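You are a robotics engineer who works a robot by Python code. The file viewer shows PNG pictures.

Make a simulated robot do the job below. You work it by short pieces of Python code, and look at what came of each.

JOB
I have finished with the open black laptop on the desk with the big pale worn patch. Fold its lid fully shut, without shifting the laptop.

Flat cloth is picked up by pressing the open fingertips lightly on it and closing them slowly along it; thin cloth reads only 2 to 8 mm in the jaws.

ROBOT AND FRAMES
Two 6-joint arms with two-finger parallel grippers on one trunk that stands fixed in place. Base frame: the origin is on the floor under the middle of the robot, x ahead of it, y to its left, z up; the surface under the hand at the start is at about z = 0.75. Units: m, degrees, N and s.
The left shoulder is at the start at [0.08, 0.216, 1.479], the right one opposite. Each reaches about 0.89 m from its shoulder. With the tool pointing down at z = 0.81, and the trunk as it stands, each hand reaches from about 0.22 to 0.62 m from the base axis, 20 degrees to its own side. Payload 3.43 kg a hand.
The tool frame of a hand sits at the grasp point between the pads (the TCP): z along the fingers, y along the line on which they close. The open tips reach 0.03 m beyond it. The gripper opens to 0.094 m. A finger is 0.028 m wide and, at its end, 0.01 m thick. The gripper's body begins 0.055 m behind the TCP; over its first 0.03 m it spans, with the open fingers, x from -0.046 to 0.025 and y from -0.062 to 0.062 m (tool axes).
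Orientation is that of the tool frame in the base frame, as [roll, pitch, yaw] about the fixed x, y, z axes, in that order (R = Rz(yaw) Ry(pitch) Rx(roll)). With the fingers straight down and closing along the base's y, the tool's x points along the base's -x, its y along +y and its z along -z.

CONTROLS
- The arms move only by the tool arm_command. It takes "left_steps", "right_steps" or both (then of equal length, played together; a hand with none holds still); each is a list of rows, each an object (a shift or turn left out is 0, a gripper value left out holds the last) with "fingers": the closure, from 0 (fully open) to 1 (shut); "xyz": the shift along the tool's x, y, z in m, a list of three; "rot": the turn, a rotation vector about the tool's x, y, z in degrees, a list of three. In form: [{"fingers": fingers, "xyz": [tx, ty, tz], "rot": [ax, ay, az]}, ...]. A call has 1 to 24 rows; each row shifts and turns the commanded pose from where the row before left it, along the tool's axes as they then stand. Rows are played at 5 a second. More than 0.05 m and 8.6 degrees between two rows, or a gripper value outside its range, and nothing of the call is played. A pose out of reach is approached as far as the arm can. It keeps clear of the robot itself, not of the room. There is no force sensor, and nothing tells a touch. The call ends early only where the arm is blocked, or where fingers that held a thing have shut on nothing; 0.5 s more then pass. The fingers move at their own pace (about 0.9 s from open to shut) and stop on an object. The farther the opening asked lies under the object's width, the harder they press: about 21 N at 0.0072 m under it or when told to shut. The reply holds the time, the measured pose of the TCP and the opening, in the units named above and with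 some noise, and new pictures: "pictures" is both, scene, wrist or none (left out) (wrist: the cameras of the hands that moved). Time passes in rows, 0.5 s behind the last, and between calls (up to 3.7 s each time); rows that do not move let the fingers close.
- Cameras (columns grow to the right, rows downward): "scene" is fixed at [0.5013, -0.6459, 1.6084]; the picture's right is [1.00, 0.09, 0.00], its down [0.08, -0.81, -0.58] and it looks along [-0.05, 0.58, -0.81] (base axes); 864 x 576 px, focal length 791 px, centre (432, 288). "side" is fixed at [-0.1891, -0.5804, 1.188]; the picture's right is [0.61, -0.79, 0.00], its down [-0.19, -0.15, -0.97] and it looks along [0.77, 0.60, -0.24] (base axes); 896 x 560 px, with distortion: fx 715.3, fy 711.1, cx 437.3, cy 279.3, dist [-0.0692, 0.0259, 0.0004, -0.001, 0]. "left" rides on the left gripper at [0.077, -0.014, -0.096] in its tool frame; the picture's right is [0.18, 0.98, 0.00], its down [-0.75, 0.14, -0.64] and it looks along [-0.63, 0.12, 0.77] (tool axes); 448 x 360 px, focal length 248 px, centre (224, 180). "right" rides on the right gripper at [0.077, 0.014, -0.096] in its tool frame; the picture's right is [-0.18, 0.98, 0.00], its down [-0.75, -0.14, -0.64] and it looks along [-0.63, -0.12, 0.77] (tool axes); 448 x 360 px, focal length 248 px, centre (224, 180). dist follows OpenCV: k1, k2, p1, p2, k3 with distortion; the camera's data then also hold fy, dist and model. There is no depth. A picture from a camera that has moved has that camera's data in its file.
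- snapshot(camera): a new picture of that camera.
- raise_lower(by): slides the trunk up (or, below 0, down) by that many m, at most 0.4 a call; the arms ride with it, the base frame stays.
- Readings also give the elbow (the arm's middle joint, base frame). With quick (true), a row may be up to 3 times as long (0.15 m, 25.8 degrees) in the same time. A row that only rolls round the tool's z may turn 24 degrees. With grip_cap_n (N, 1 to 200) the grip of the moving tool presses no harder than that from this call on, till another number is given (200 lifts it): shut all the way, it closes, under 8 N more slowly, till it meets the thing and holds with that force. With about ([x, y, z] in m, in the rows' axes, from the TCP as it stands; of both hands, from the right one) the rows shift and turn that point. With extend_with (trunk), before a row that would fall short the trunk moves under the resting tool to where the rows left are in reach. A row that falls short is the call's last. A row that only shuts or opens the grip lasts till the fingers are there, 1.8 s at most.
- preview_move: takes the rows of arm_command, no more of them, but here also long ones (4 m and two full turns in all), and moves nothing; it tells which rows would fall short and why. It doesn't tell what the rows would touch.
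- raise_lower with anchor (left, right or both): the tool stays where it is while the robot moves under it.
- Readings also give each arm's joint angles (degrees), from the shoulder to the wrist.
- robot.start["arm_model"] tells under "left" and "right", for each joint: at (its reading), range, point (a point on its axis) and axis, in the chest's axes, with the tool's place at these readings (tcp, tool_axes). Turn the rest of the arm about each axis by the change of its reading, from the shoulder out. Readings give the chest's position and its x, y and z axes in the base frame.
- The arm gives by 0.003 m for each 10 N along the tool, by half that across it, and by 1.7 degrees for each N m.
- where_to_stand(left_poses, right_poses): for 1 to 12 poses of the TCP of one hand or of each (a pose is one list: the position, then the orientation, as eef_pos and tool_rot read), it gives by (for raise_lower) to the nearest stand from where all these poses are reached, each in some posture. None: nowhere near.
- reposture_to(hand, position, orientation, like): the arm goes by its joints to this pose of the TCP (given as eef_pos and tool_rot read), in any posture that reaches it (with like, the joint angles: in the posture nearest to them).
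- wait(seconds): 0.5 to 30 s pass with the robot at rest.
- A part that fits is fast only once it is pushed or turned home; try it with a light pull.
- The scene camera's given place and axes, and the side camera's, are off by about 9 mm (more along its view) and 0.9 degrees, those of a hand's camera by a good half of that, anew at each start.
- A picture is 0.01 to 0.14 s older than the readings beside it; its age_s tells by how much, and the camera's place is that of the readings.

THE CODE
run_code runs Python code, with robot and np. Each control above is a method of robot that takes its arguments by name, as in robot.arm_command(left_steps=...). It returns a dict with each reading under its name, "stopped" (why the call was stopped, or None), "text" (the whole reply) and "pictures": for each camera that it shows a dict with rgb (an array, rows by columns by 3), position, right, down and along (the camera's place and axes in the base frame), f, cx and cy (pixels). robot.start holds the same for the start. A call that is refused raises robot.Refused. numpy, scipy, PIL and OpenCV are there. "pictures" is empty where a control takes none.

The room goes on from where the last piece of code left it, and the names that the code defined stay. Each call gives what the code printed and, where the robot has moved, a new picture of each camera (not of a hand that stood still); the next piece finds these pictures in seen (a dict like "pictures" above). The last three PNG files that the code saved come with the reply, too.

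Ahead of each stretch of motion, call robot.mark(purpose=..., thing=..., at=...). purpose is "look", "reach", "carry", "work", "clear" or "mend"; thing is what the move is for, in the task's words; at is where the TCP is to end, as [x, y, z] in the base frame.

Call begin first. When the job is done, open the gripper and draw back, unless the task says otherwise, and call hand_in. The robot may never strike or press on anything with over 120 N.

Request:
begin()

```text
The code runs in /workdir/runs/start0.
clock: 0.0
left_eef_pos: [0.6205, 0.0831, 1.1131]
left_tool_rot: [179.9, 0.0, 180.0]
left_gripper_width: 0.094
left_joint angles: [-13.8, 38.1, 0.0, 77.2, 0.0, -115.2, 13.8]
left_elbow: [0.3256, 0.1539, 1.2174]
right_eef_pos: [0.6836, -0.2154, 1.162]
right_tool_rot: [179.9, 0.0, -180.0]
right_gripper_width: 0.0942
right_joint angles: [0.0, 49.1, 0.0, 65.4, 0.0, -114.5, 0.0]
right_elbow: [0.3745, -0.2171, 1.2682]
trunk travel left (down, up): [-0.811, 0.029]
chest position: [-0.0004, 0.001, 1.4801]
chest axes: [[1.0, 0.0, -0.0003], [0.0, 1.0, 0.0], [0.0003, 0.0, 1.0]]
at 0 s; pictures: scene, right, left, side
```

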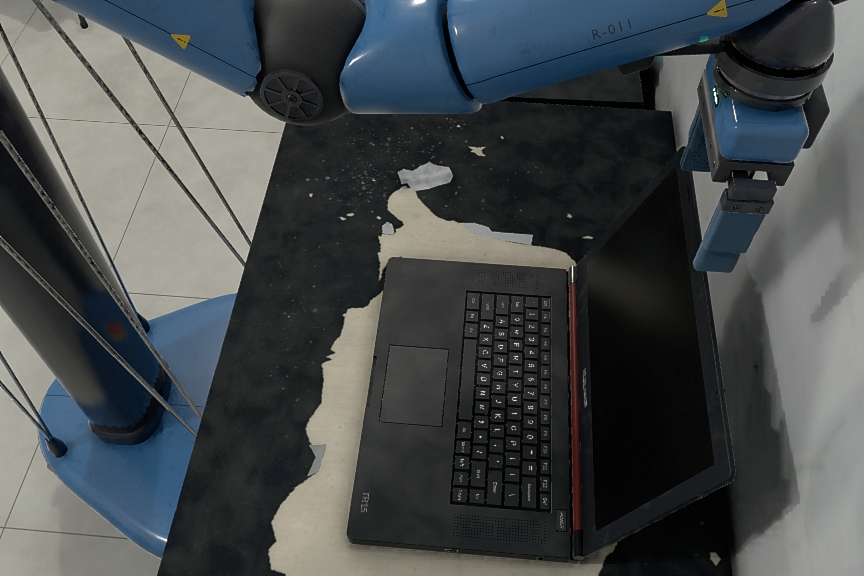

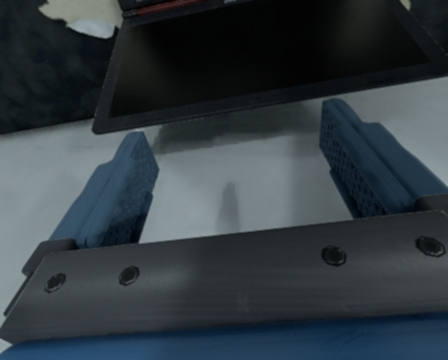

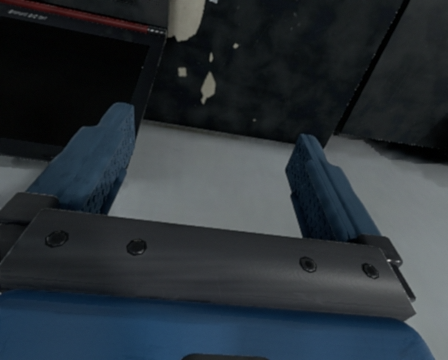

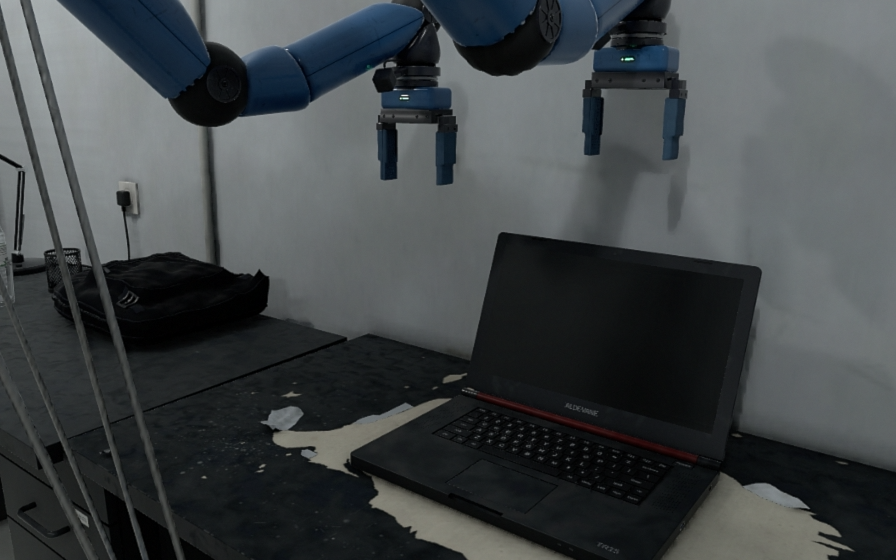

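```python
from PIL import Image
import cv2, json
S=robot.start
print(S.keys())
print(S['text'])
print(S['arm_model'])
for k,p in S['pictures'].items():
    print(k,{a:(b if a!='rgb' else b.shape) for a,b in p.items()})
def crop(p,box,s,name,gamma=0.6):
    im=p['rgb'] if isinstance(p,dict) else p
    x0,y0,x1,y1=box
    c=im[y0:y1,x0:x1].astype(float)/255
    c=(c**gamma*255).astype(np.uint8)
    c=cv2.resize(c,None,fx=s,fy=s,interpolation=cv2.INTER_CUBIC)
    Image.fromarray(c).save(name)
P=S['pictures']
crop(P['scene'],(330,130,780,576),2.5,'a.png')
crop(P['side'],(330,210,790,560),2.5,'b.png')
crop(P['right'],(0,0,448,360),2.5,'c.png')
```

```text
dict_keys(['stopped', 'text', 'clock', 'left_eef_pos', 'left_tool_rot', 'left_gripper_width', 'left_joint angles', 'left_elbow', 'right_eef_pos', 'right_tool_rot', 'right_gripper_width', 'right_joint angles', 'right_elbow', 'trunk travel left (down, up)', 'chest position', 'chest axes', 'pictures', 'arm_model'])
clock: 0.0
left_eef_pos: [0.6205, 0.0831, 1.1131]
left_tool_rot: [179.9, 0.0, 180.0]
left_gripper_width: 0.094
left_joint angles: [-13.8, 38.1, 0.0, 77.2, 0.0, -115.2, 13.8]
left_elbow: [0.3256, 0.1539, 1.2174]
right_eef_pos: [0.6836, -0.2154, 1.162]
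right_tool_rot: [179.9, 0.0, -180.0]
right_gripper_width: 0.0942
right_joint angles: [0.0, 49.1, 0.0, 65.4, 0.0, -114.5, 0.0]
right_elbow: [0.3745, -0.2171, 1.2682]
trunk travel left (down, up): [-0.811, 0.029]
chest position: [-0.0004, 0.001, 1.4801]
chest axes: [[1.0, 0.0, -0.0003], [0.0, 1.0, 0.0], [0.0003, 0.0, 1.0]]
{'left': {'at': [-13.79, 38.08, 0.0, 77.19, -0.01, -115.17, 13.78], 'range': [[-107.0, 107.0], [-66.0, 124.0], [0.0, 0.0], [2.0, 147.0], [-164.0, 164.0], [-115.0, 115.0], [-172.0, 172.0]], 'point': [[0.0795, 0.2157, 0.1021], [0.0795, 0.2157, 0.0002], [0.1447, 0.1997, -0.0853], [0.325, 0.1554, -0.2621], [0.4296, 0.1297, -0.2522], [0.6192, 0.0832, -0.1599], [0.6193, 0.0832, -0.2299]], 'axis': [[-0.0003, 0.0, 1.0], [-0.2384, -0.9712, 0.0], [0.0, 0.0, 0.0], [-0.2384, -0.9712, 0.0], [-0.878, 0.2156, -0.4273], [-0.2384, -0.9712, -0.0002], [-0.0023, 0.0004, 1.0]], 'slides': [False, False, False, False, False, False, False], 'tcp': [0.6196, 0.0831, -0.3649], 'tool_axes': [[-1.0, 0.0002, -0.0023], [0.0002, 1.0, -0.0004], [0.0023, -0.0004, -1.0]]}, 'right': {'at': [0.0, 49.06, 0.0, 65.43, 0.0, -114.49, 0.01], 'range': [[-107.0, 107.0], [-66.0, 124.0], [0.0, 0.0], [2.0, 147.0], [-164.0, 164.0], [-115.0, 115.0], [-172.0, 172.0]], 'point': [[0.0795, -0.2156, 0.1021], [0.0795, -0.2156, 0.0002], [0.1617, -0.2156, -0.071], [0.3776, -0.2156, -0.2092], [0.4854, -0.2156, -0.2007], [0.6819, -0.2156, -0.1111], [0.6819, -0.2156, -0.1811]], 'axis': [[0.0003, 0.0, -1.0], [0.0, -1.0, 0.0], [0.0, 0.0, 0.0], [0.0, -1.0, 0.0], [0.9099, 0.0, 0.4149], [-0.0001, -1.0, 0.0001], [0.0004, -0.0001, -1.0]], 'slides': [False, False, False, False, False, False, False], 'tcp': [0.682, -0.2156, -0.3161], 'tool_axes': [[-1.0, 0.0002, -0.0004], [0.0002, 1.0, -0.0001], [0.0004, -0.0001, -1.0]]}}
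scene {'position': array([ 0.5013, -0.6459,  1.6084]), 'right': array([0.9956, 0.0934, 0.    ]), 'down': array([ 0.0758, -0.8088, -0.5832]), 'along': array([-0.0544,  0.5806, -0.8124]), 'f': 791.3, 'cx': 432.0, 'cy': 288.0, 'age_s': 0.068, 'rgb': (576, 864, 3)}
right {'position': array([ 0.6062, -0.2021,  1.259 ]), 'right': array([1.854e-01, 9.827e-01, 1.000e-04]), 'down': array([ 0.7538, -0.1423,  0.6414]), 'along': array([ 0.6303, -0.1188, -0.7672]), 'f': 248.5, 'cx': 224.0, 'cy': 180.0, 'age_s': 0.026, 'rgb': (360, 448, 3)}
left {'position': array([0.5429, 0.0689, 1.2091]), 'right': array([-1.842e-01,  9.828e-01,  8.000e-04]), 'down': array([0.7521, 0.1404, 0.644 ]), 'along': array([ 0.6328,  0.1191, -0.7651]), 'f': 248.5, 'cx': 224.0, 'cy': 180.0, 'age_s': 0.043, 'rgb': (360, 448, 3)}
side {'position': array([-0.1891, -0.5804,  1.188 ]), 'right': array([ 0.614 , -0.7893,  0.    ]), 'down': array([-0.187 , -0.1455, -0.9715]), 'along': array([ 0.7668,  0.5965, -0.237 ]), 'f': 715.3, 'cx': 437.3, 'cy': 279.3, 'fy': 711.1, 'dist': array([-0.0692,  0.0259,  0.0004, -0.001 ,  0.    ]), 'model': 'radial', 'age_s': 0.091, 'rgb': (560, 896, 3)}
at 0 s; pictures: a.png, b.png, c.png
```

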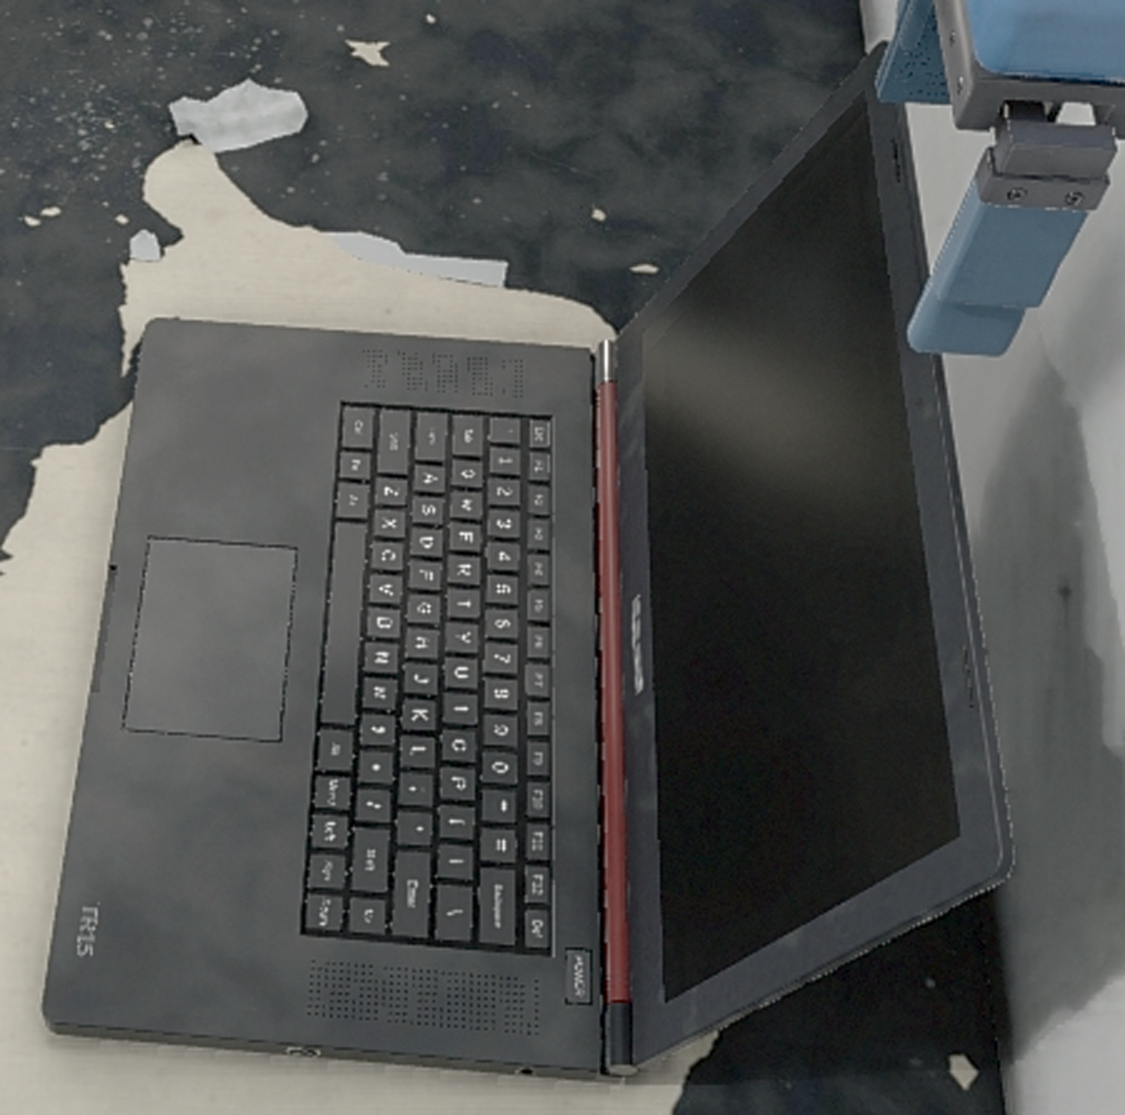

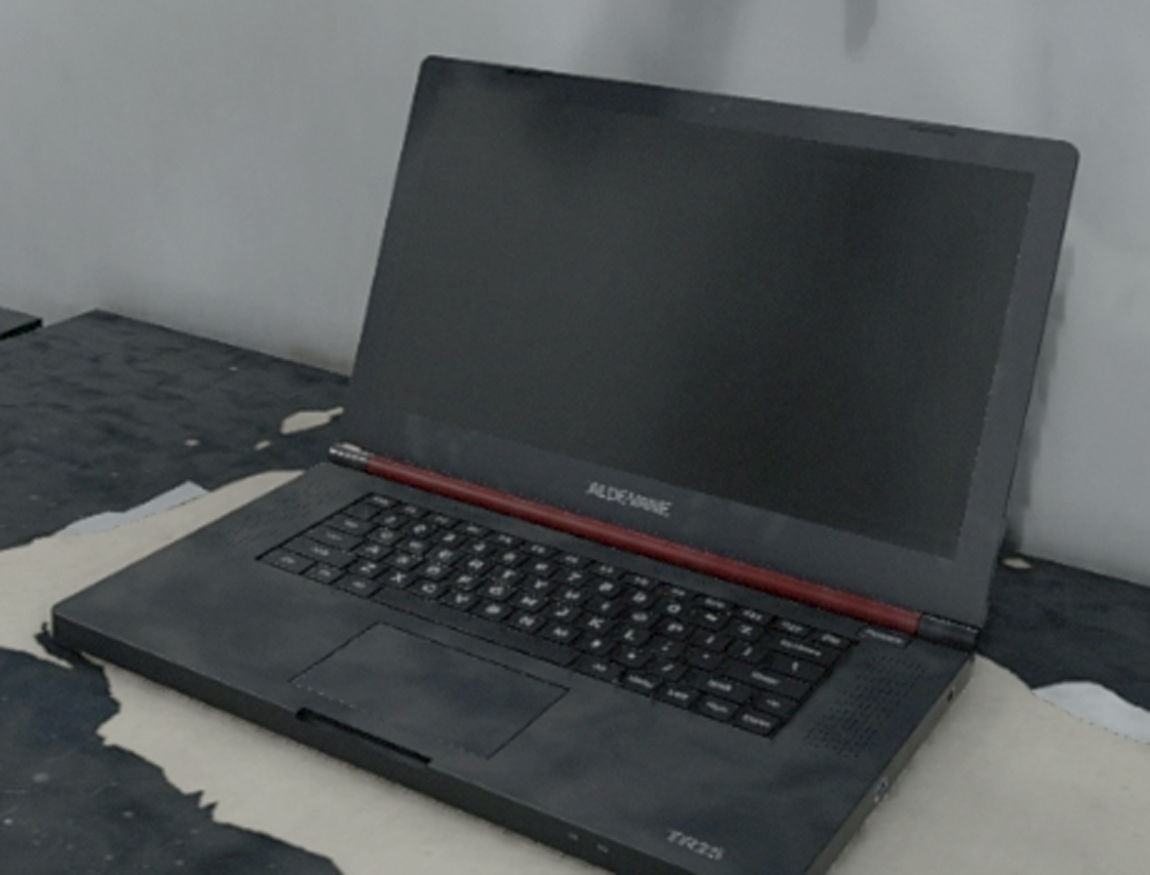

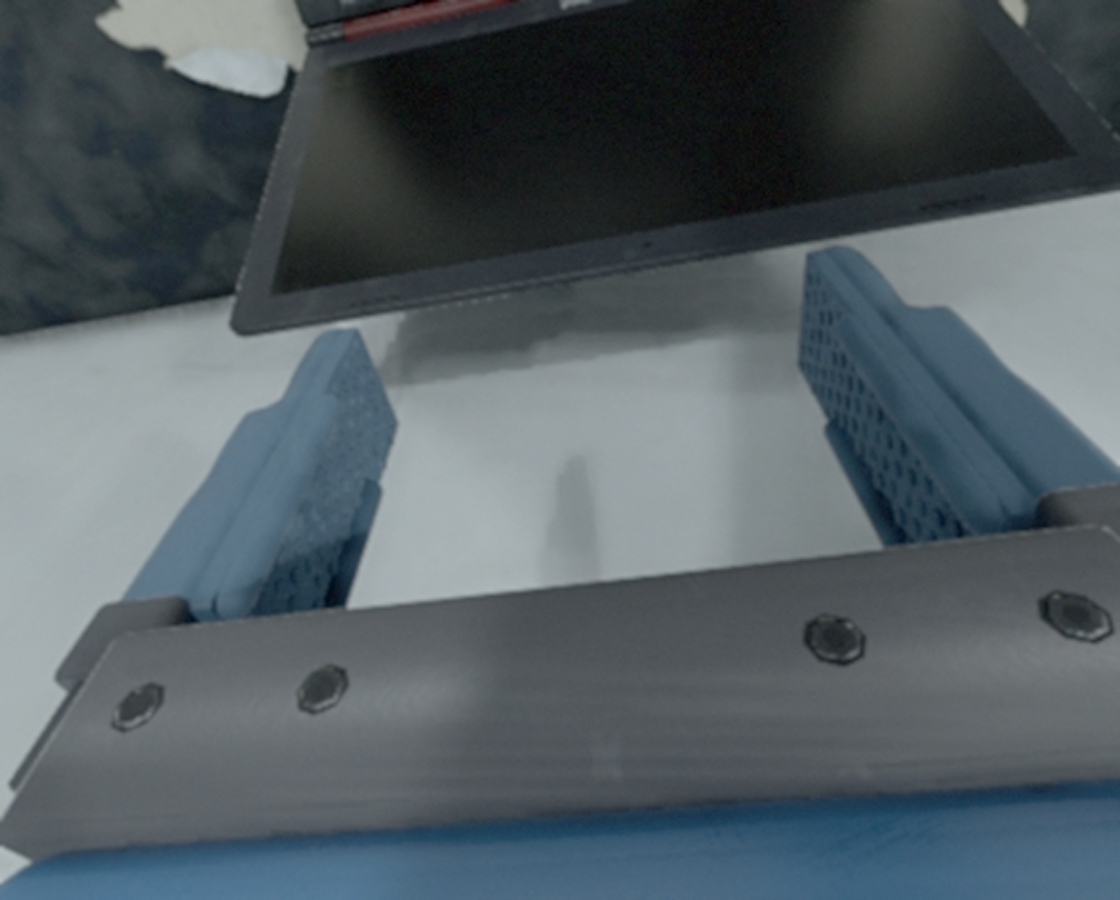

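```python
def ray(p,u,v):
    if 'dist' in p and p.get('dist') is not None:
        K=np.array([[p['f'],0,p['cx']],[0,p.get('fy',p['f']),p['cy']],[0,0,1]])
        x,y=cv2.undistortPoints(np.array([[[u,v]]],float),K,np.array(p['dist']))[0,0]
    else:
        x=(u-p['cx'])/p['f'];y=(v-p['cy'])/p['f']
    d=p['right']*x+p['down']*y+p['along']
    return np.array(p['position']),d/np.linalg.norm(d)
def proj(p,X):
    X=np.atleast_2d(X)-p['position']
    c=np.stack([X@p['right'],X@p['down'],X@p['along']],1)
    K=np.array([[p['f'],0,p['cx']],[0,p.get('fy',p['f']),p['cy']],[0,0,1]])
    d=np.array(p['dist']) if p.get('dist') is not None else np.zeros(5)
    return cv2.projectPoints(c,np.zeros(3),np.zeros(3),K,d)[0][:,0]
def tri(obs):
    A=np.zeros((3,3));b=np.zeros(3);rs=[]
    for p,(u,v) in obs:
        o,d=ray(p,u,v);M=np.eye(3)-np.outer(d,d);A+=M;b+=M@o;rs.append((o,M))
    X=np.linalg.solve(A,b)
    return X,[round(float(np.linalg.norm(M@(X-o))),4) for o,M in rs]
def onz(p,uv,z):
    o,d=ray(p,*uv);return o+d*(z-o[2])/d[2]
sc=lambda x,y:(330+(x+.5)/2.5-.5,130+(y+.5)/2.5-.5)
sd=lambda x,y:(330+(x+.5)/2.5-.5,210+(y+.5)/2.5-.5)
rr=lambda x,y:((x+.5)/2.5-.5,(y+.5)/2.5-.5)
F={'baseFL':dict(scene=sc(148,320),side=sd(52,608)),
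'redL':dict(scene=sc(606,381),side=sd(368,464)),
'redR':dict(scene=sc(619,1001),side=sd(920,624),right=rr(345,29)),
'scrTR':dict(scene=sc(960,836),side=sd(1035,173),right=rr(271,295)),
'scrBR':dict(scene=sc(666,1000),side=sd(955,558),right=rr(325,68)),
'scrTL':dict(scene=sc(868,92),right=rr(1076,155)),
'lidTL':dict(scene=sc(880,45),side=sd(425,55)),
'lidTR':dict(scene=sc(1010,878),side=sd(1078,146),right=rr(234,331)),
'kbFL':dict(scene=sc(342,402),side=sd(256,559)),
'kbBL':dict(scene=sc(553,415),side=sd(371,492)),
'kbFR':dict(scene=sc(301,935),side=sd(771,738)),
'padFL':dict(scene=sc(149,536),side=sd(290,682)),
'padBL':dict(scene=sc(297,548),side=sd(379,622)),
'padBR':dict(scene=sc(280,742),side=sd(570,688)),
'padFR':dict(scene=sc(123,730),side=sd(489,758)),
'chip':dict(scene=sc(963,1072),side=sd(1016,563)),
'chip2':dict(scene=sc(598,213),side=sd(192,442)),
}
for k,o in F.items():
    X,e=tri([(P[c],uv) for c,uv in o.items()]);print(k,X.round(4),e)
crop(P['scene'],(660,60,860,300),4,'a.png')
crop(P['side'],(350,50,710,200),3.5,'b.png')
crop(P['left'],(0,0,448,360),2.5,'c.png')
```

```text
baseFL [3.824e-01 2.000e-04 7.675e-01] [0.0005, 0.0005]
redL [ 0.6274 -0.0194  0.7686] [0.0003, 0.0003]
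redR [ 0.6288 -0.3494  0.7682] [0.0011, 0.0009, 0.0011]
scrTR [ 0.7107 -0.36    0.9841] [0.0015, 0.002, 0.0021]
scrBR [ 0.6435 -0.3592  0.8013] [0.001, 0.0016, 0.0019]
scrTL [ 7.163e-01 -7.000e-04  9.744e-01] [0.0026, 0.0026]
lidTL [7.1210e-01 1.0000e-04 1.0016e+00] [0.0008, 0.0008]
lidTR [ 0.7198 -0.378   0.9981] [0.0012, 0.0022, 0.0019]
kbFL [ 0.4901 -0.0436  0.7663] [0.0002, 0.0002]
kbBL [ 0.6001 -0.0411  0.7656] [0.0002, 0.0002]
kbFR [ 0.4917 -0.33    0.7638] [0.0009, 0.0009]
padFL [ 0.3999 -0.1346  0.766 ] [0.0, 0.0]
padBL [ 0.4738 -0.1337  0.7652] [0.0004, 0.0004]
padBR [ 0.4745 -0.2395  0.7652] [0.0005, 0.0005]
padFR [ 0.4009 -0.2406  0.7658] [0.0004, 0.0004]
chip [ 0.7818 -0.3557  0.7419] [0.0011, 0.0011]
chip2 [0.6269 0.1164 0.7481] [0.0006, 0.0006]
at 0 s; pictures: a.png, b.png, c.png
```

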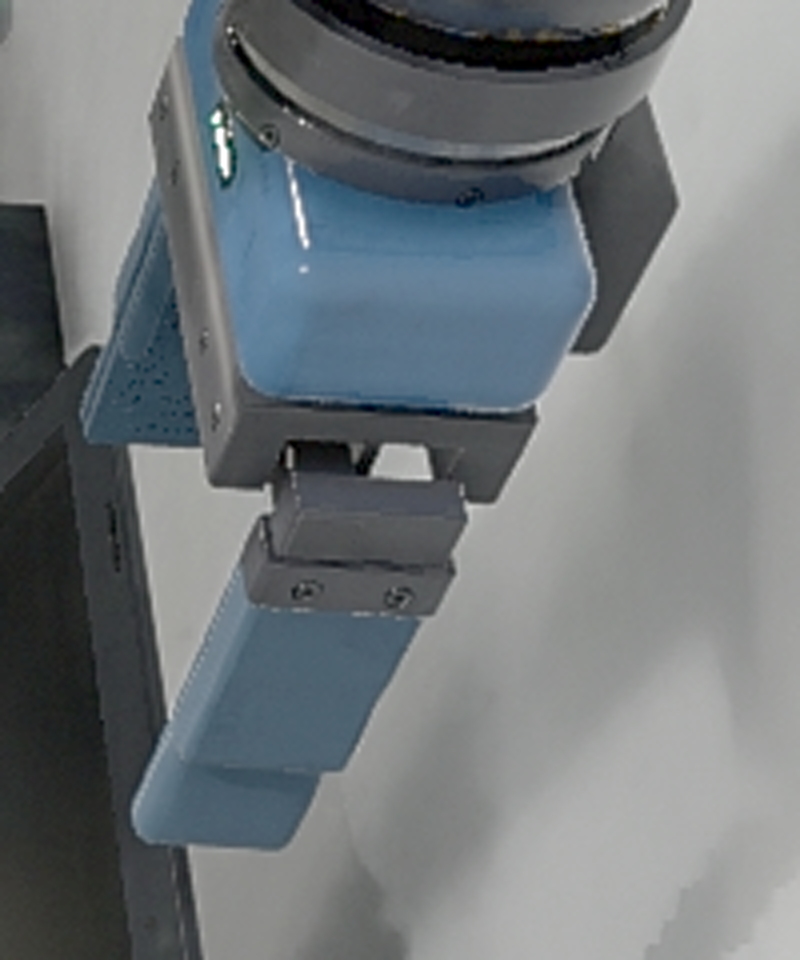

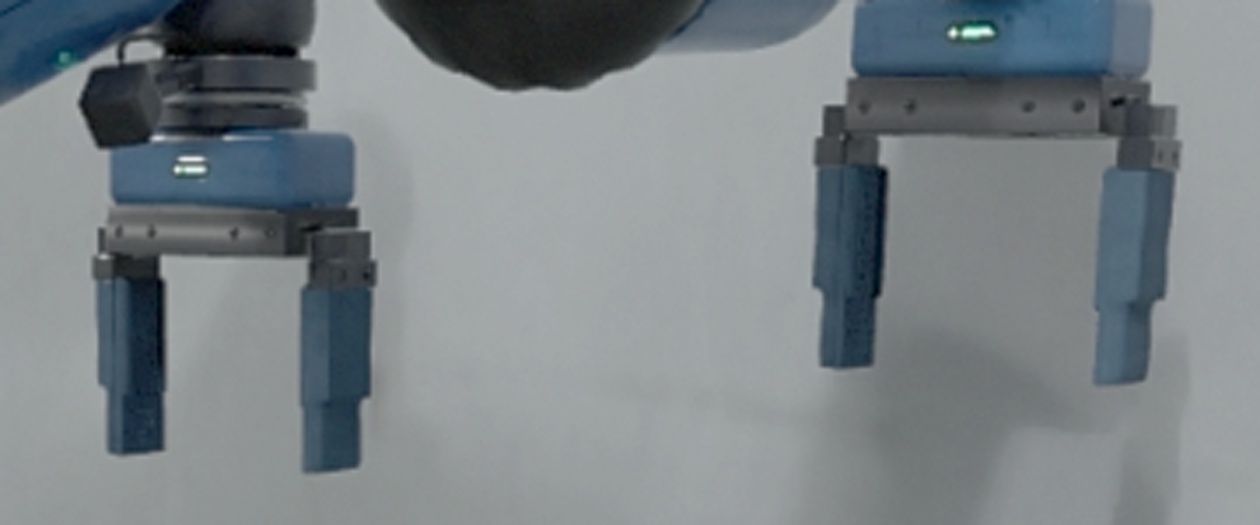

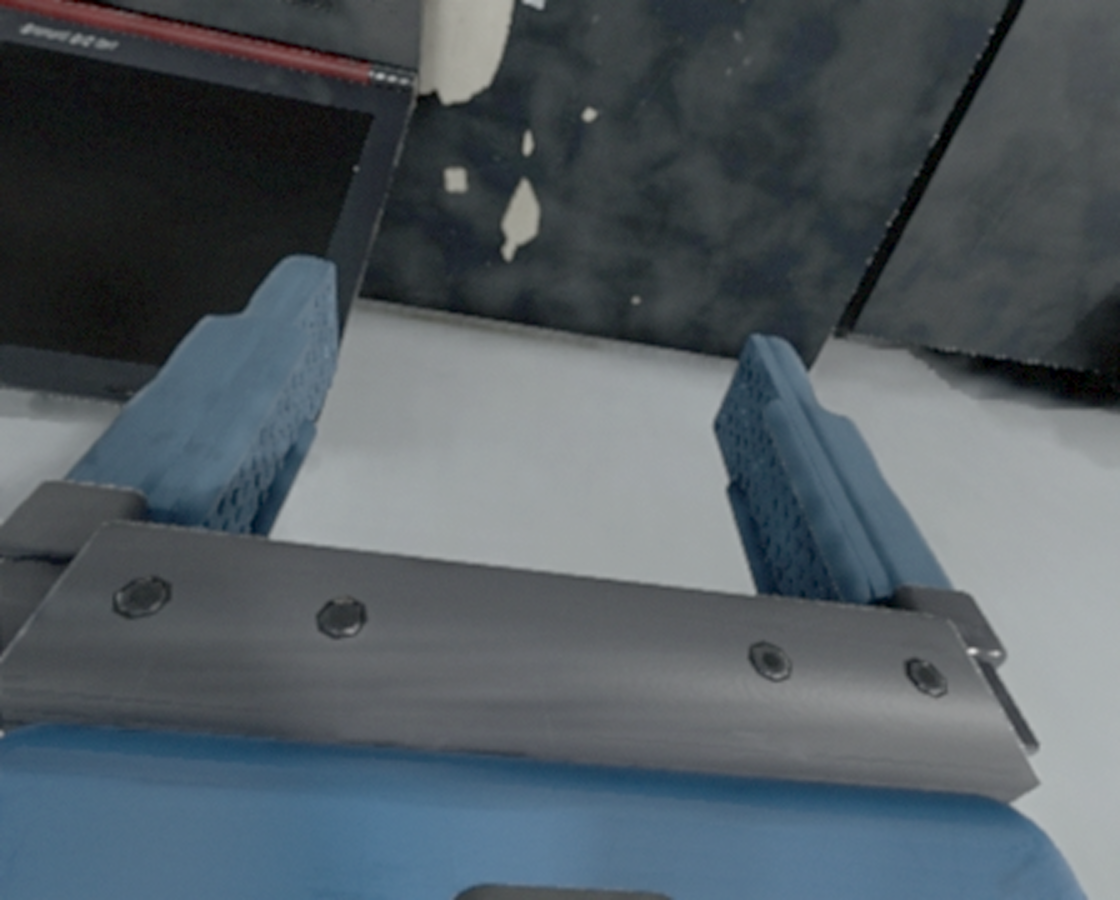

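```python
from scipy.spatial.transform import Rotation as Rot
def pose(r,h): return np.array(r[h+'_eef_pos']),Rot.from_euler('xyz',r[h+'_tool_rot'],degrees=True).as_matrix()
def tips(r,h):
    p,R=pose(r,h);w=r[h+'_gripper_width']/2
    return np.array([p+R@np.array([x,s*(w+t),0.03]) for s in(-1,1) for t in (0,0.01) for x in(-.014,.014)])
def over(p,box,s,name,pts,gamma=0.6):
    x0,y0,x1,y1=box
    c=((p['rgb'][y0:y1,x0:x1]/255.)**gamma*255).astype(np.uint8)
    c=cv2.resize(c,None,fx=s,fy=s,interpolation=cv2.INTER_CUBIC)
    if len(pts):
      for u,v in proj(p,pts):
        cv2.circle(c,(int(round((u-x0+.5)*s-.5)),int(round((v-y0+.5)*s-.5))),3,(255,0,0),-1)
    Image.fromarray(c).save(name)
T=np.vstack([tips(S,'right'),tips(S,'left'),P['right']['position'],P['left']['position']])
over(P['scene'],(590,0,864,300),4,'a.png',T)
over(P['side'],(350,0,710,200),4,'b.png',T)
over(P['right'],(0,0,448,360),2.5,'c.png',tips(S,'right'))
for uv in [(672,112),(733,570),(732,500)]: print('desk back',onz(P['scene'],uv,0.746).round(3))
for uv in [(370,334),(470,360),(740,432),(895,473)]: print('desk back',onz(P['side'],uv,0.746).round(3))
for uv in [rr(0,337),rr(232,295)]: print(onz(P['right'],uv,0.746).round(3))
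for uv in [rr(358,297),rr(735,358)]: print(onz(P['left'],uv,0.746).round(3))
```

```text
desk back [0.793 0.351 0.746]
desk back [ 0.798 -0.369  0.746]
desk back [ 0.807 -0.29   0.746]
desk back [0.796 0.355 0.746]
desk back [0.795 0.112 0.746]
desk back [ 0.786 -0.358  0.746]
desk back [ 0.782 -0.55   0.746]
[ 0.795 -0.77   0.746]
[ 0.796 -0.536  0.746]
[ 0.797 -0.049  0.746]
[0.795 0.27  0.746]
at 0 s; pictures: a.png, b.png, c.png
```

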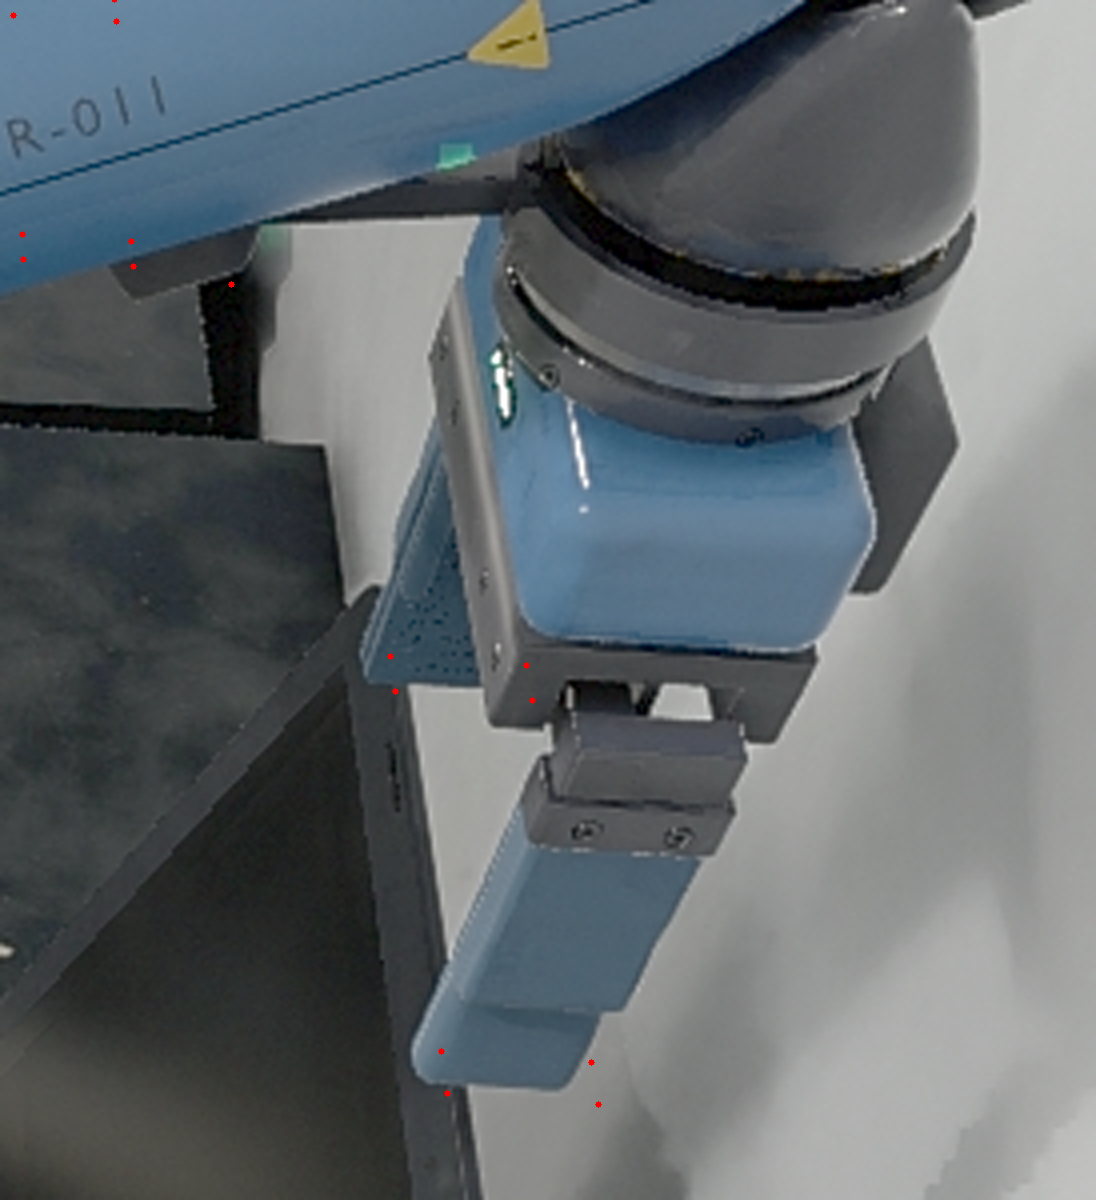

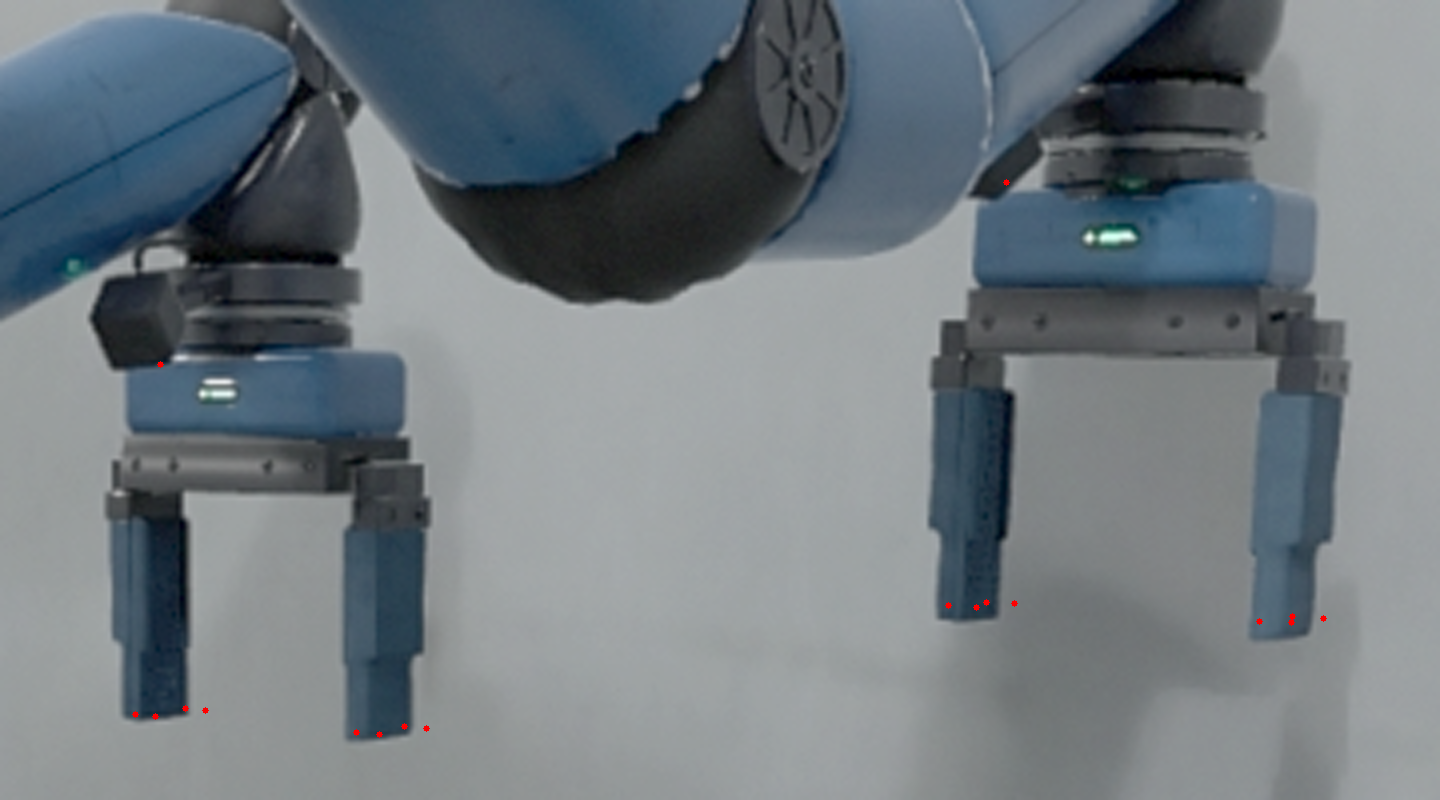

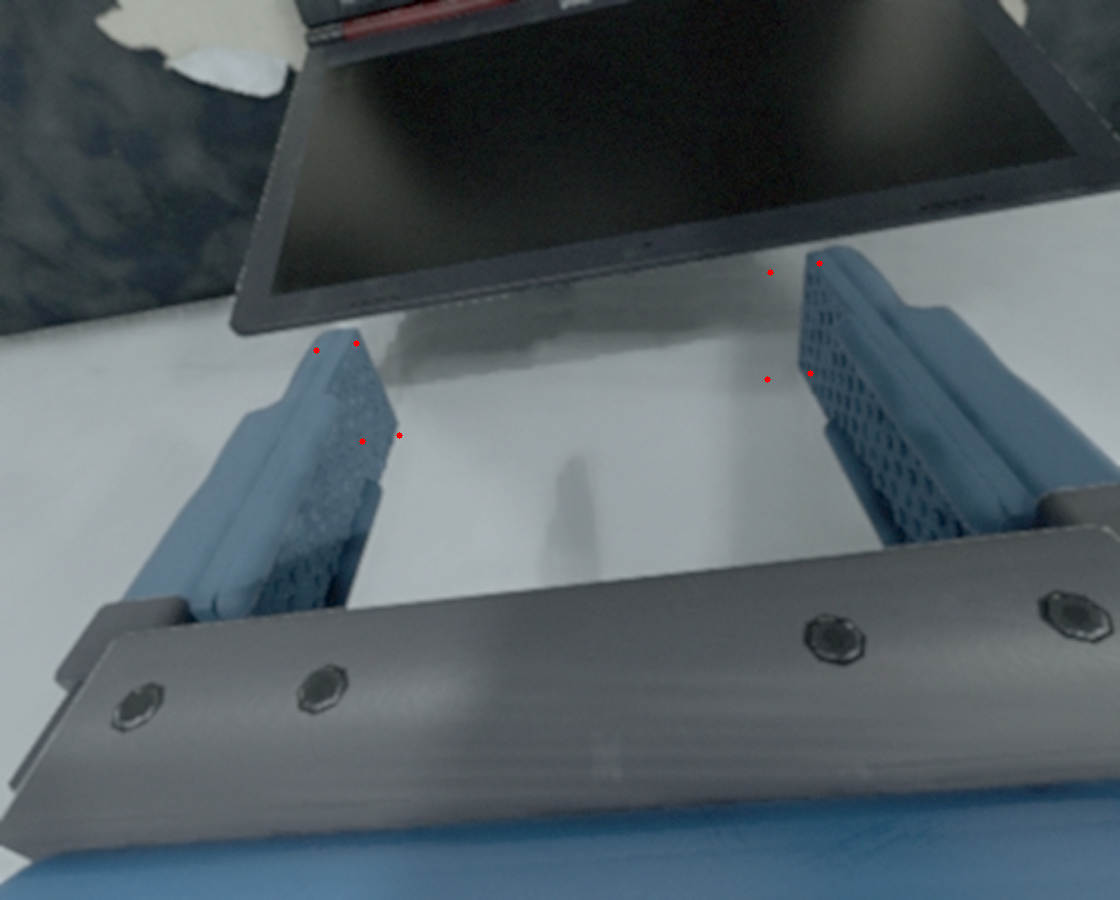

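```python
from scipy.optimize import least_squares
a4=lambda x,y:(590+(x+.5)/4-.5,(y+.5)/4-.5)
b4=lambda x,y:(350+(x+.5)/4-.5,(y+.5)/4-.5)
def tp(r,h,l):
    p,R=pose(r,h);return p+R@np.array(l)
KN=[('scene',a4(498,1086),tp(S,'right',[0,-.057,.03])),
('scene',a4(368,682),tp(S,'right',[.014,.047,.03])),
('side',b4(1280,637),tp(S,'right',[0,-.052,.03])),
('side',b4(968,619),tp(S,'right',[0,.052,.03])),
('side',b4(378,738),tp(S,'left',[0,-.052,.03])),
('side',b4(155,716),tp(S,'left',[0,.052,.03])),
('right',rr(358,329),tp(S,'right',[.014,-.047,.03])),
('right',rr(398,424),tp(S,'right',[-.014,-.047,.03])),
('right',rr(807,253),tp(S,'right',[.014,.047,.03])),
('right',rr(799,364),tp(S,'right',[-.014,.047,.03])),
('left',rr(335,263),tp(S,'left',[.014,-.047,.03])),
('left',rr(337,368),tp(S,'left',[-.014,-.047,.03])),
('left',rr(750,335),tp(S,'left',[.014,.047,.03])),
('left',rr(714,427),tp(S,'left',[-.014,.047,.03])),
]
F['redL']['left']=rr(369,73)
F['chip2']['left']=rr(589,115)
F['chip3']=dict(scene=sc(644,269),side=sd(263,445),left=rr(528,142))
F['scrBL']=dict(scene=sc(642,337),side=sd(403,412),left=rr(373,114))
cams=['scene','side','right','left'];names=list(F)
def adj(p,v):
    q=dict(p);R=Rot.from_rotvec(v[3:]).as_matrix()
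    q['position']=p['position']+v[0]*p['right']+v[1]*p['down']+v[2]*p['along']
    for k in('right','down','along'):q[k]=R@p[k]
    return q
def res(x):
    C={c:adj(P[c],x[6*i:6*i+6]) for i,c in enumerate(cams)};X=x[24:].reshape(-1,3);r=[]
    for i,c in enumerate(cams):
        k=1 if i<2 else .6
        r+=list(x[6*i:6*i+6]/(k*np.array([.005,.005,.01,.009,.009,.009])))
    for c,uv,Y in KN:r+=list((proj(C[c],Y)[0]-uv)/(1 if c=='side' else 2))
    for n,Y in zip(names,X):
        for c,uv in F[n].items():r+=list((proj(C[c],Y)[0]-uv)/(1.5 if n.startswith(('lid','base')) else .7))
    z=[X[names.index(n)][2] for n in('kbFL','kbBL','kbFR','padFL','padBL','padBR','padFR')]
    r+=list((z-np.mean(z))/.0005)
    return np.array(r)
x0=np.r_[np.zeros(24),np.ravel([tri([(P[c],uv) for c,uv in F[n].items()])[0] for n in names])]
sol=least_squares(res,x0,loss='soft_l1',x_scale=.01)
print(sol.cost,sol.x[:24].reshape(4,6).round(4))
for n,Y in zip(names,sol.x[24:].reshape(-1,3)):print(n,Y.round(4))
CV={c:sol.x[6*i:6*i+6] for i,c in enumerate(cams)}
C={c:adj(P[c],CV[c]) for c in cams}
print(res(sol.x)[24:24+2*len(KN)].round(1))
crop(P['scene'],(540,440,760,576),6,'a.png')
crop(P['side'],(660,250,790,560),4,'b.png')
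crop(P['side'],(330,360,510,500),7,'c.png')
```

```text
31.786819453321414 [[ 0.001   0.0008  0.0003 -0.0007 -0.0035 -0.0051]
 [ 0.0003 -0.0025  0.003  -0.0071 -0.0064 -0.0039]
 [-0.0036  0.0017  0.0096 -0.0024  0.0018  0.0038]
 [ 0.0035  0.0018  0.001   0.0046 -0.0023  0.002 ]]
baseFL [ 0.3902 -0.0028  0.769 ]
redL [ 0.633  -0.0258  0.7736]
redR [ 0.6343 -0.3529  0.7735]
scrTR [ 0.7146 -0.3622  0.9881]
scrBR [ 0.6487 -0.3623  0.8064]
scrTL [ 0.7146 -0.0219  0.9917]
lidTL [ 0.7174 -0.0048  1.0044]
lidTR [ 0.7242 -0.3804  1.0011]
kbFL [ 0.4973 -0.0475  0.769 ]
kbBL [ 0.6068 -0.0458  0.769 ]
kbFR [ 0.4973 -0.3336  0.7689]
padFL [ 0.407  -0.1379  0.7689]
padBL [ 0.4805 -0.1377  0.7689]
padBR [ 0.4809 -0.243   0.769 ]
padFR [ 0.4077 -0.2437  0.769 ]
chip [ 0.7848 -0.3614  0.75  ]
chip2 [0.6347 0.1115 0.7507]
chip3 [0.6596 0.0736 0.7499]
scrBL [ 0.6485 -0.0185  0.8003]
[-0.2  0.3  0.1  0.1 -0.3 -0.2  0.2 -0.3 -0.4 -0.   0.   0.4  0.2 -0.4
  1.   0.7 -0.5 -0.4 -0.5  1.  -0.4 -0.4  0.3  0.7  0.6 -0.3 -0.5  0.2]
at 0 s; pictures: a.png, b.png, c.png
```

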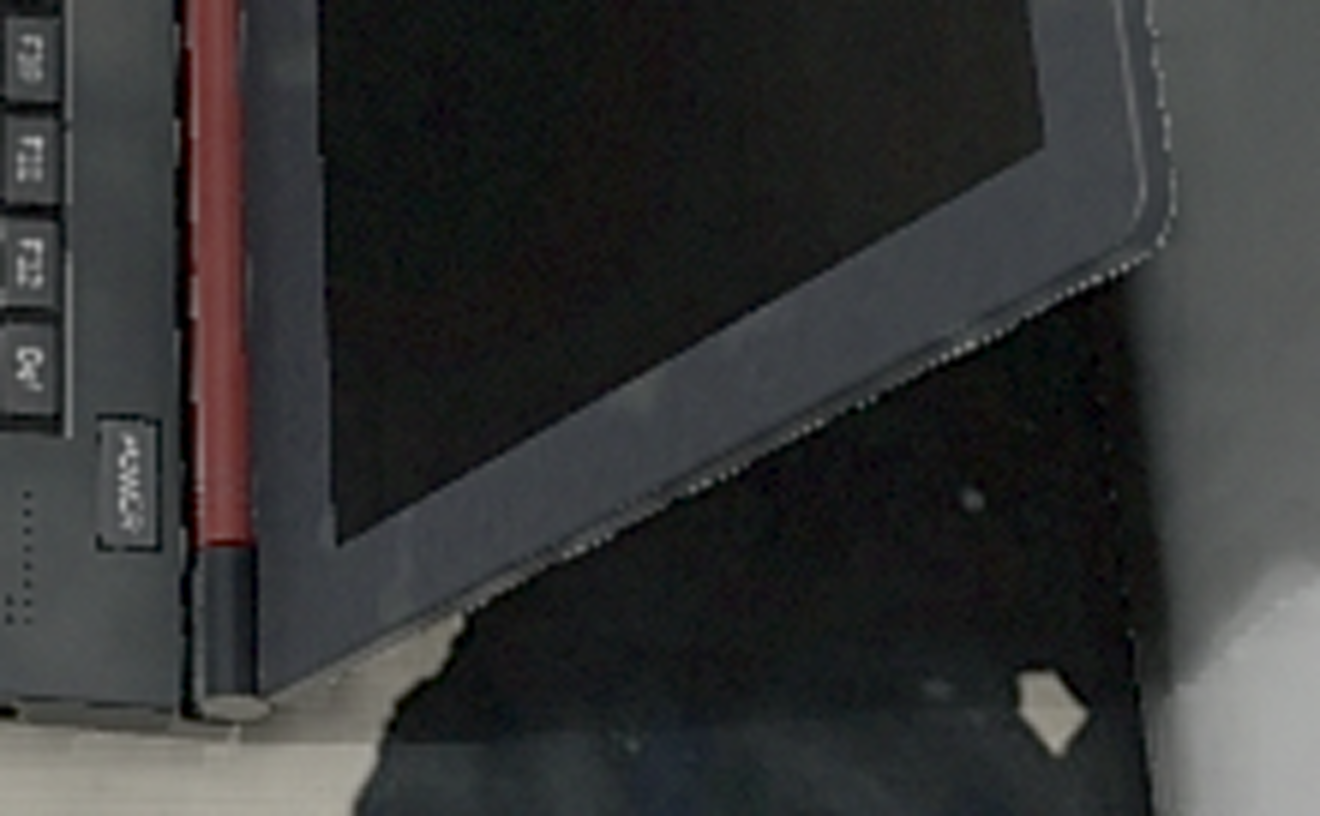

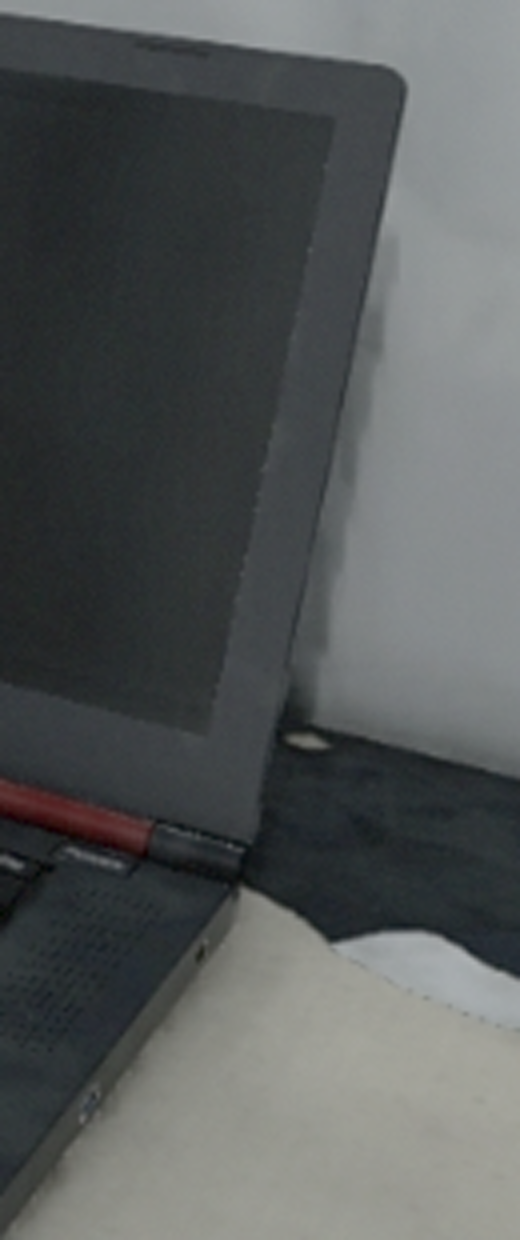

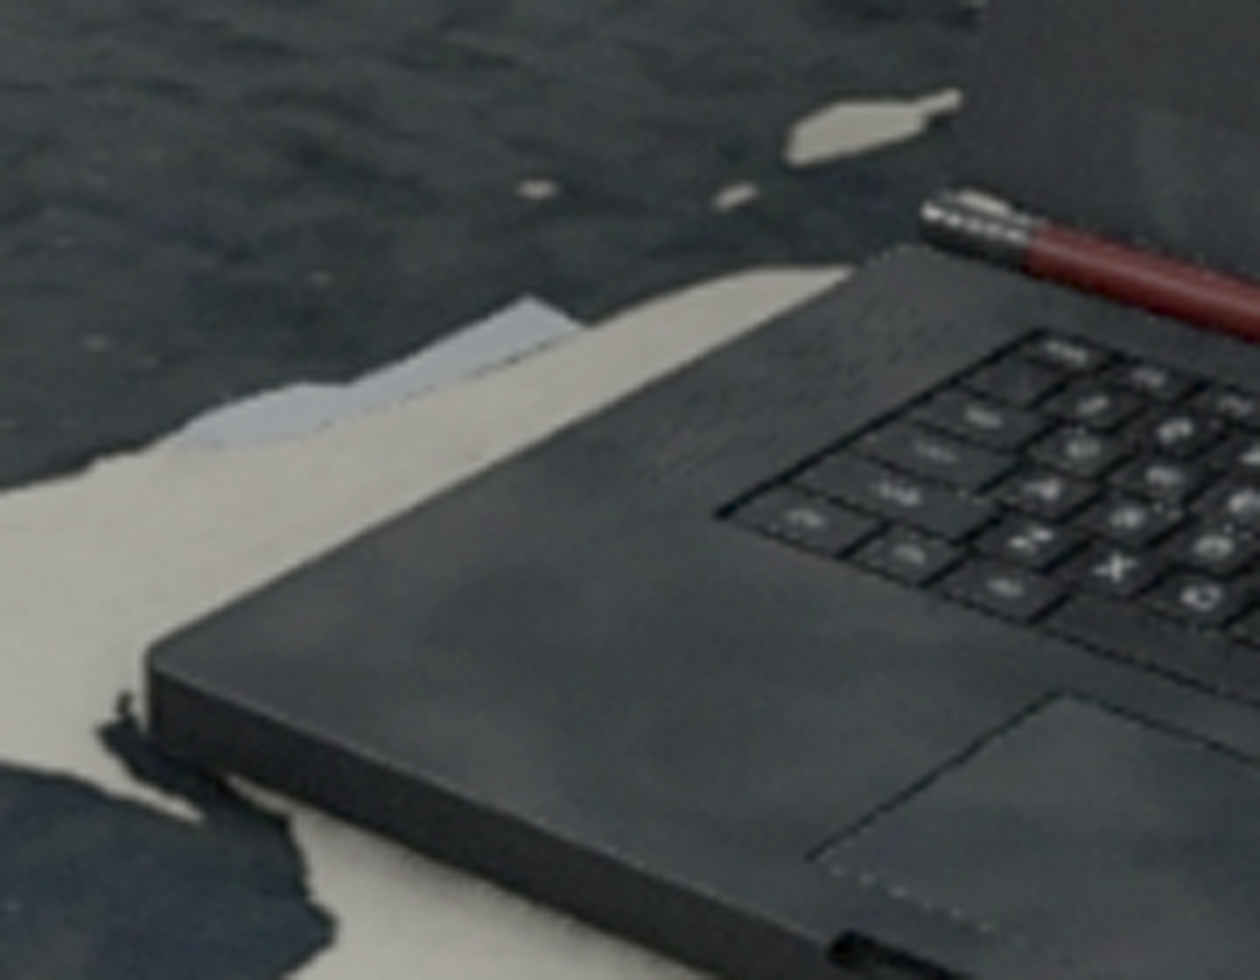

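```python
def ony(p,uv,y):
    o,d=ray(p,*uv);return o+d*(y-o[1])/d[1]
for y in(-.245,-.215,-.19): print('box',ony(C['scene'],a4(958,442),y).round(3),ony(C['scene'],a4(878,592),y).round(3))
print('desk back',[onz(C['scene'],uv,0.75).round(3) for uv in [(672,112),(731,570)]])
H=np.array([0.635,-0.191,0.772]);L=0.247;TH=0.003
def Rt(a):
    a=np.radians(a);return np.array([[-np.cos(a),0,-np.sin(a)],[0,1,0],[np.sin(a),0,-np.cos(a)]]).T
def alpha(th): return 17*np.clip((th-84)/26,0,1)**1.4
def depth(th): return np.interp(th,[0,90,100,110],[.034,.024,.022,.026])
def fold(th,gap=0):
    t=np.radians(th);u=np.array([-np.cos(t),0,np.sin(t)]);n=np.array([np.sin(t),0,np.cos(t)])
    a=alpha(th);R=Rt(a);d=depth(th)
    if th>90-a: c=H+L*u+TH*n; l=np.array([.014+gap,0,.03-d])
    else: c=H+(L-d)*u+(TH+gap)*n; l=np.array([.014,0,.03])
    return c-R@l,R
def rows(p,R,path):
    out=[]
    for q,Q in path:
        out.append(dict(xyz=(R.T@(q-p)).tolist(),rot=Rot.from_matrix(R.T@Q).as_rotvec(degrees=True).tolist()));p,R=q,Q
    return out
p0,R0=pose(S,'right');p3,R3=fold(110,.011)
p1=p0+np.array([.025,.012,-.03]);p2=p3+np.array([-.004,0,.07])
N=12;appr=[]
for i in range(1,N+1):
    s=i/N;s=s*s*(3-2*s)
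    appr.append(((1-s)**3*p0+3*(1-s)**2*s*p1+3*(1-s)*s*s*p2+s**3*p3,Rt(17*min(1,s/.75))))
for q,Q in appr: print(q.round(3),(q+Q@[.014,0,.03]).round(3),(q+Q@[-.065,0,-.07]).round(3))
arc=[fold(t) for t in(110,100,90,80,70,60,50,40,30,15,0)]
for q,Q in arc:print(q.round(4))
print(robot.preview_move(right_steps=rows(p0,R0,appr+arc))['text'])
```

```text
box [ 0.719 -0.245  1.269] [ 0.719 -0.245  1.237]
box [ 0.735 -0.215  1.244] [ 0.735 -0.215  1.209]
box [ 0.748 -0.19   1.223] [ 0.748 -0.19   1.186]
desk back [array([0.8  , 0.343, 0.75 ]), array([ 0.8  , -0.373,  0.75 ])]
[ 0.685 -0.215  1.16 ] [ 0.671 -0.215  1.13 ] [ 0.75  -0.215  1.231]
[ 0.689 -0.213  1.155] [ 0.676 -0.213  1.125] [ 0.752 -0.213  1.227]
[ 0.696 -0.21   1.147] [ 0.684 -0.21   1.116] [ 0.756 -0.21   1.22 ]
[ 0.704 -0.206  1.135] [ 0.693 -0.206  1.104] [ 0.761 -0.206  1.211]
[ 0.713 -0.202  1.12 ] [ 0.704 -0.202  1.089] [ 0.767 -0.202  1.199]
[ 0.722 -0.199  1.103] [ 0.714 -0.199  1.071] [ 0.772 -0.199  1.185]
[ 0.73  -0.196  1.084] [ 0.724 -0.196  1.052] [ 0.776 -0.196  1.168]
[ 0.737 -0.193  1.064] [ 0.732 -0.193  1.031] [ 0.779 -0.193  1.15 ]
[ 0.741 -0.192  1.045] [ 0.737 -0.192  1.013] [ 0.783 -0.192  1.131]
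[ 0.744 -0.191  1.029] [ 0.739 -0.191  0.997] [ 0.785 -0.191  1.115]
[ 0.745 -0.191  1.018] [ 0.74  -0.191  0.986] [ 0.786 -0.191  1.104]
[ 0.745 -0.191  1.014] [ 0.74  -0.191  0.981] [ 0.787 -0.191  1.1  ]
[ 0.7345 -0.191   1.011 ]
[ 0.6935 -0.191   1.0247]
[ 0.6518 -0.191   1.0255]
[ 0.6134 -0.191   1.021 ]
[ 0.5763 -0.191   1.0105]
[ 0.5418 -0.191   0.9937]
[ 0.5108 -0.191   0.9714]
[ 0.4844 -0.191   0.9441]
[ 0.4631 -0.191   0.9128]
[ 0.4424 -0.191   0.8605]
[ 0.436 -0.191  0.805]
every row is in reach
at 0 s; pictures: scene, side
```

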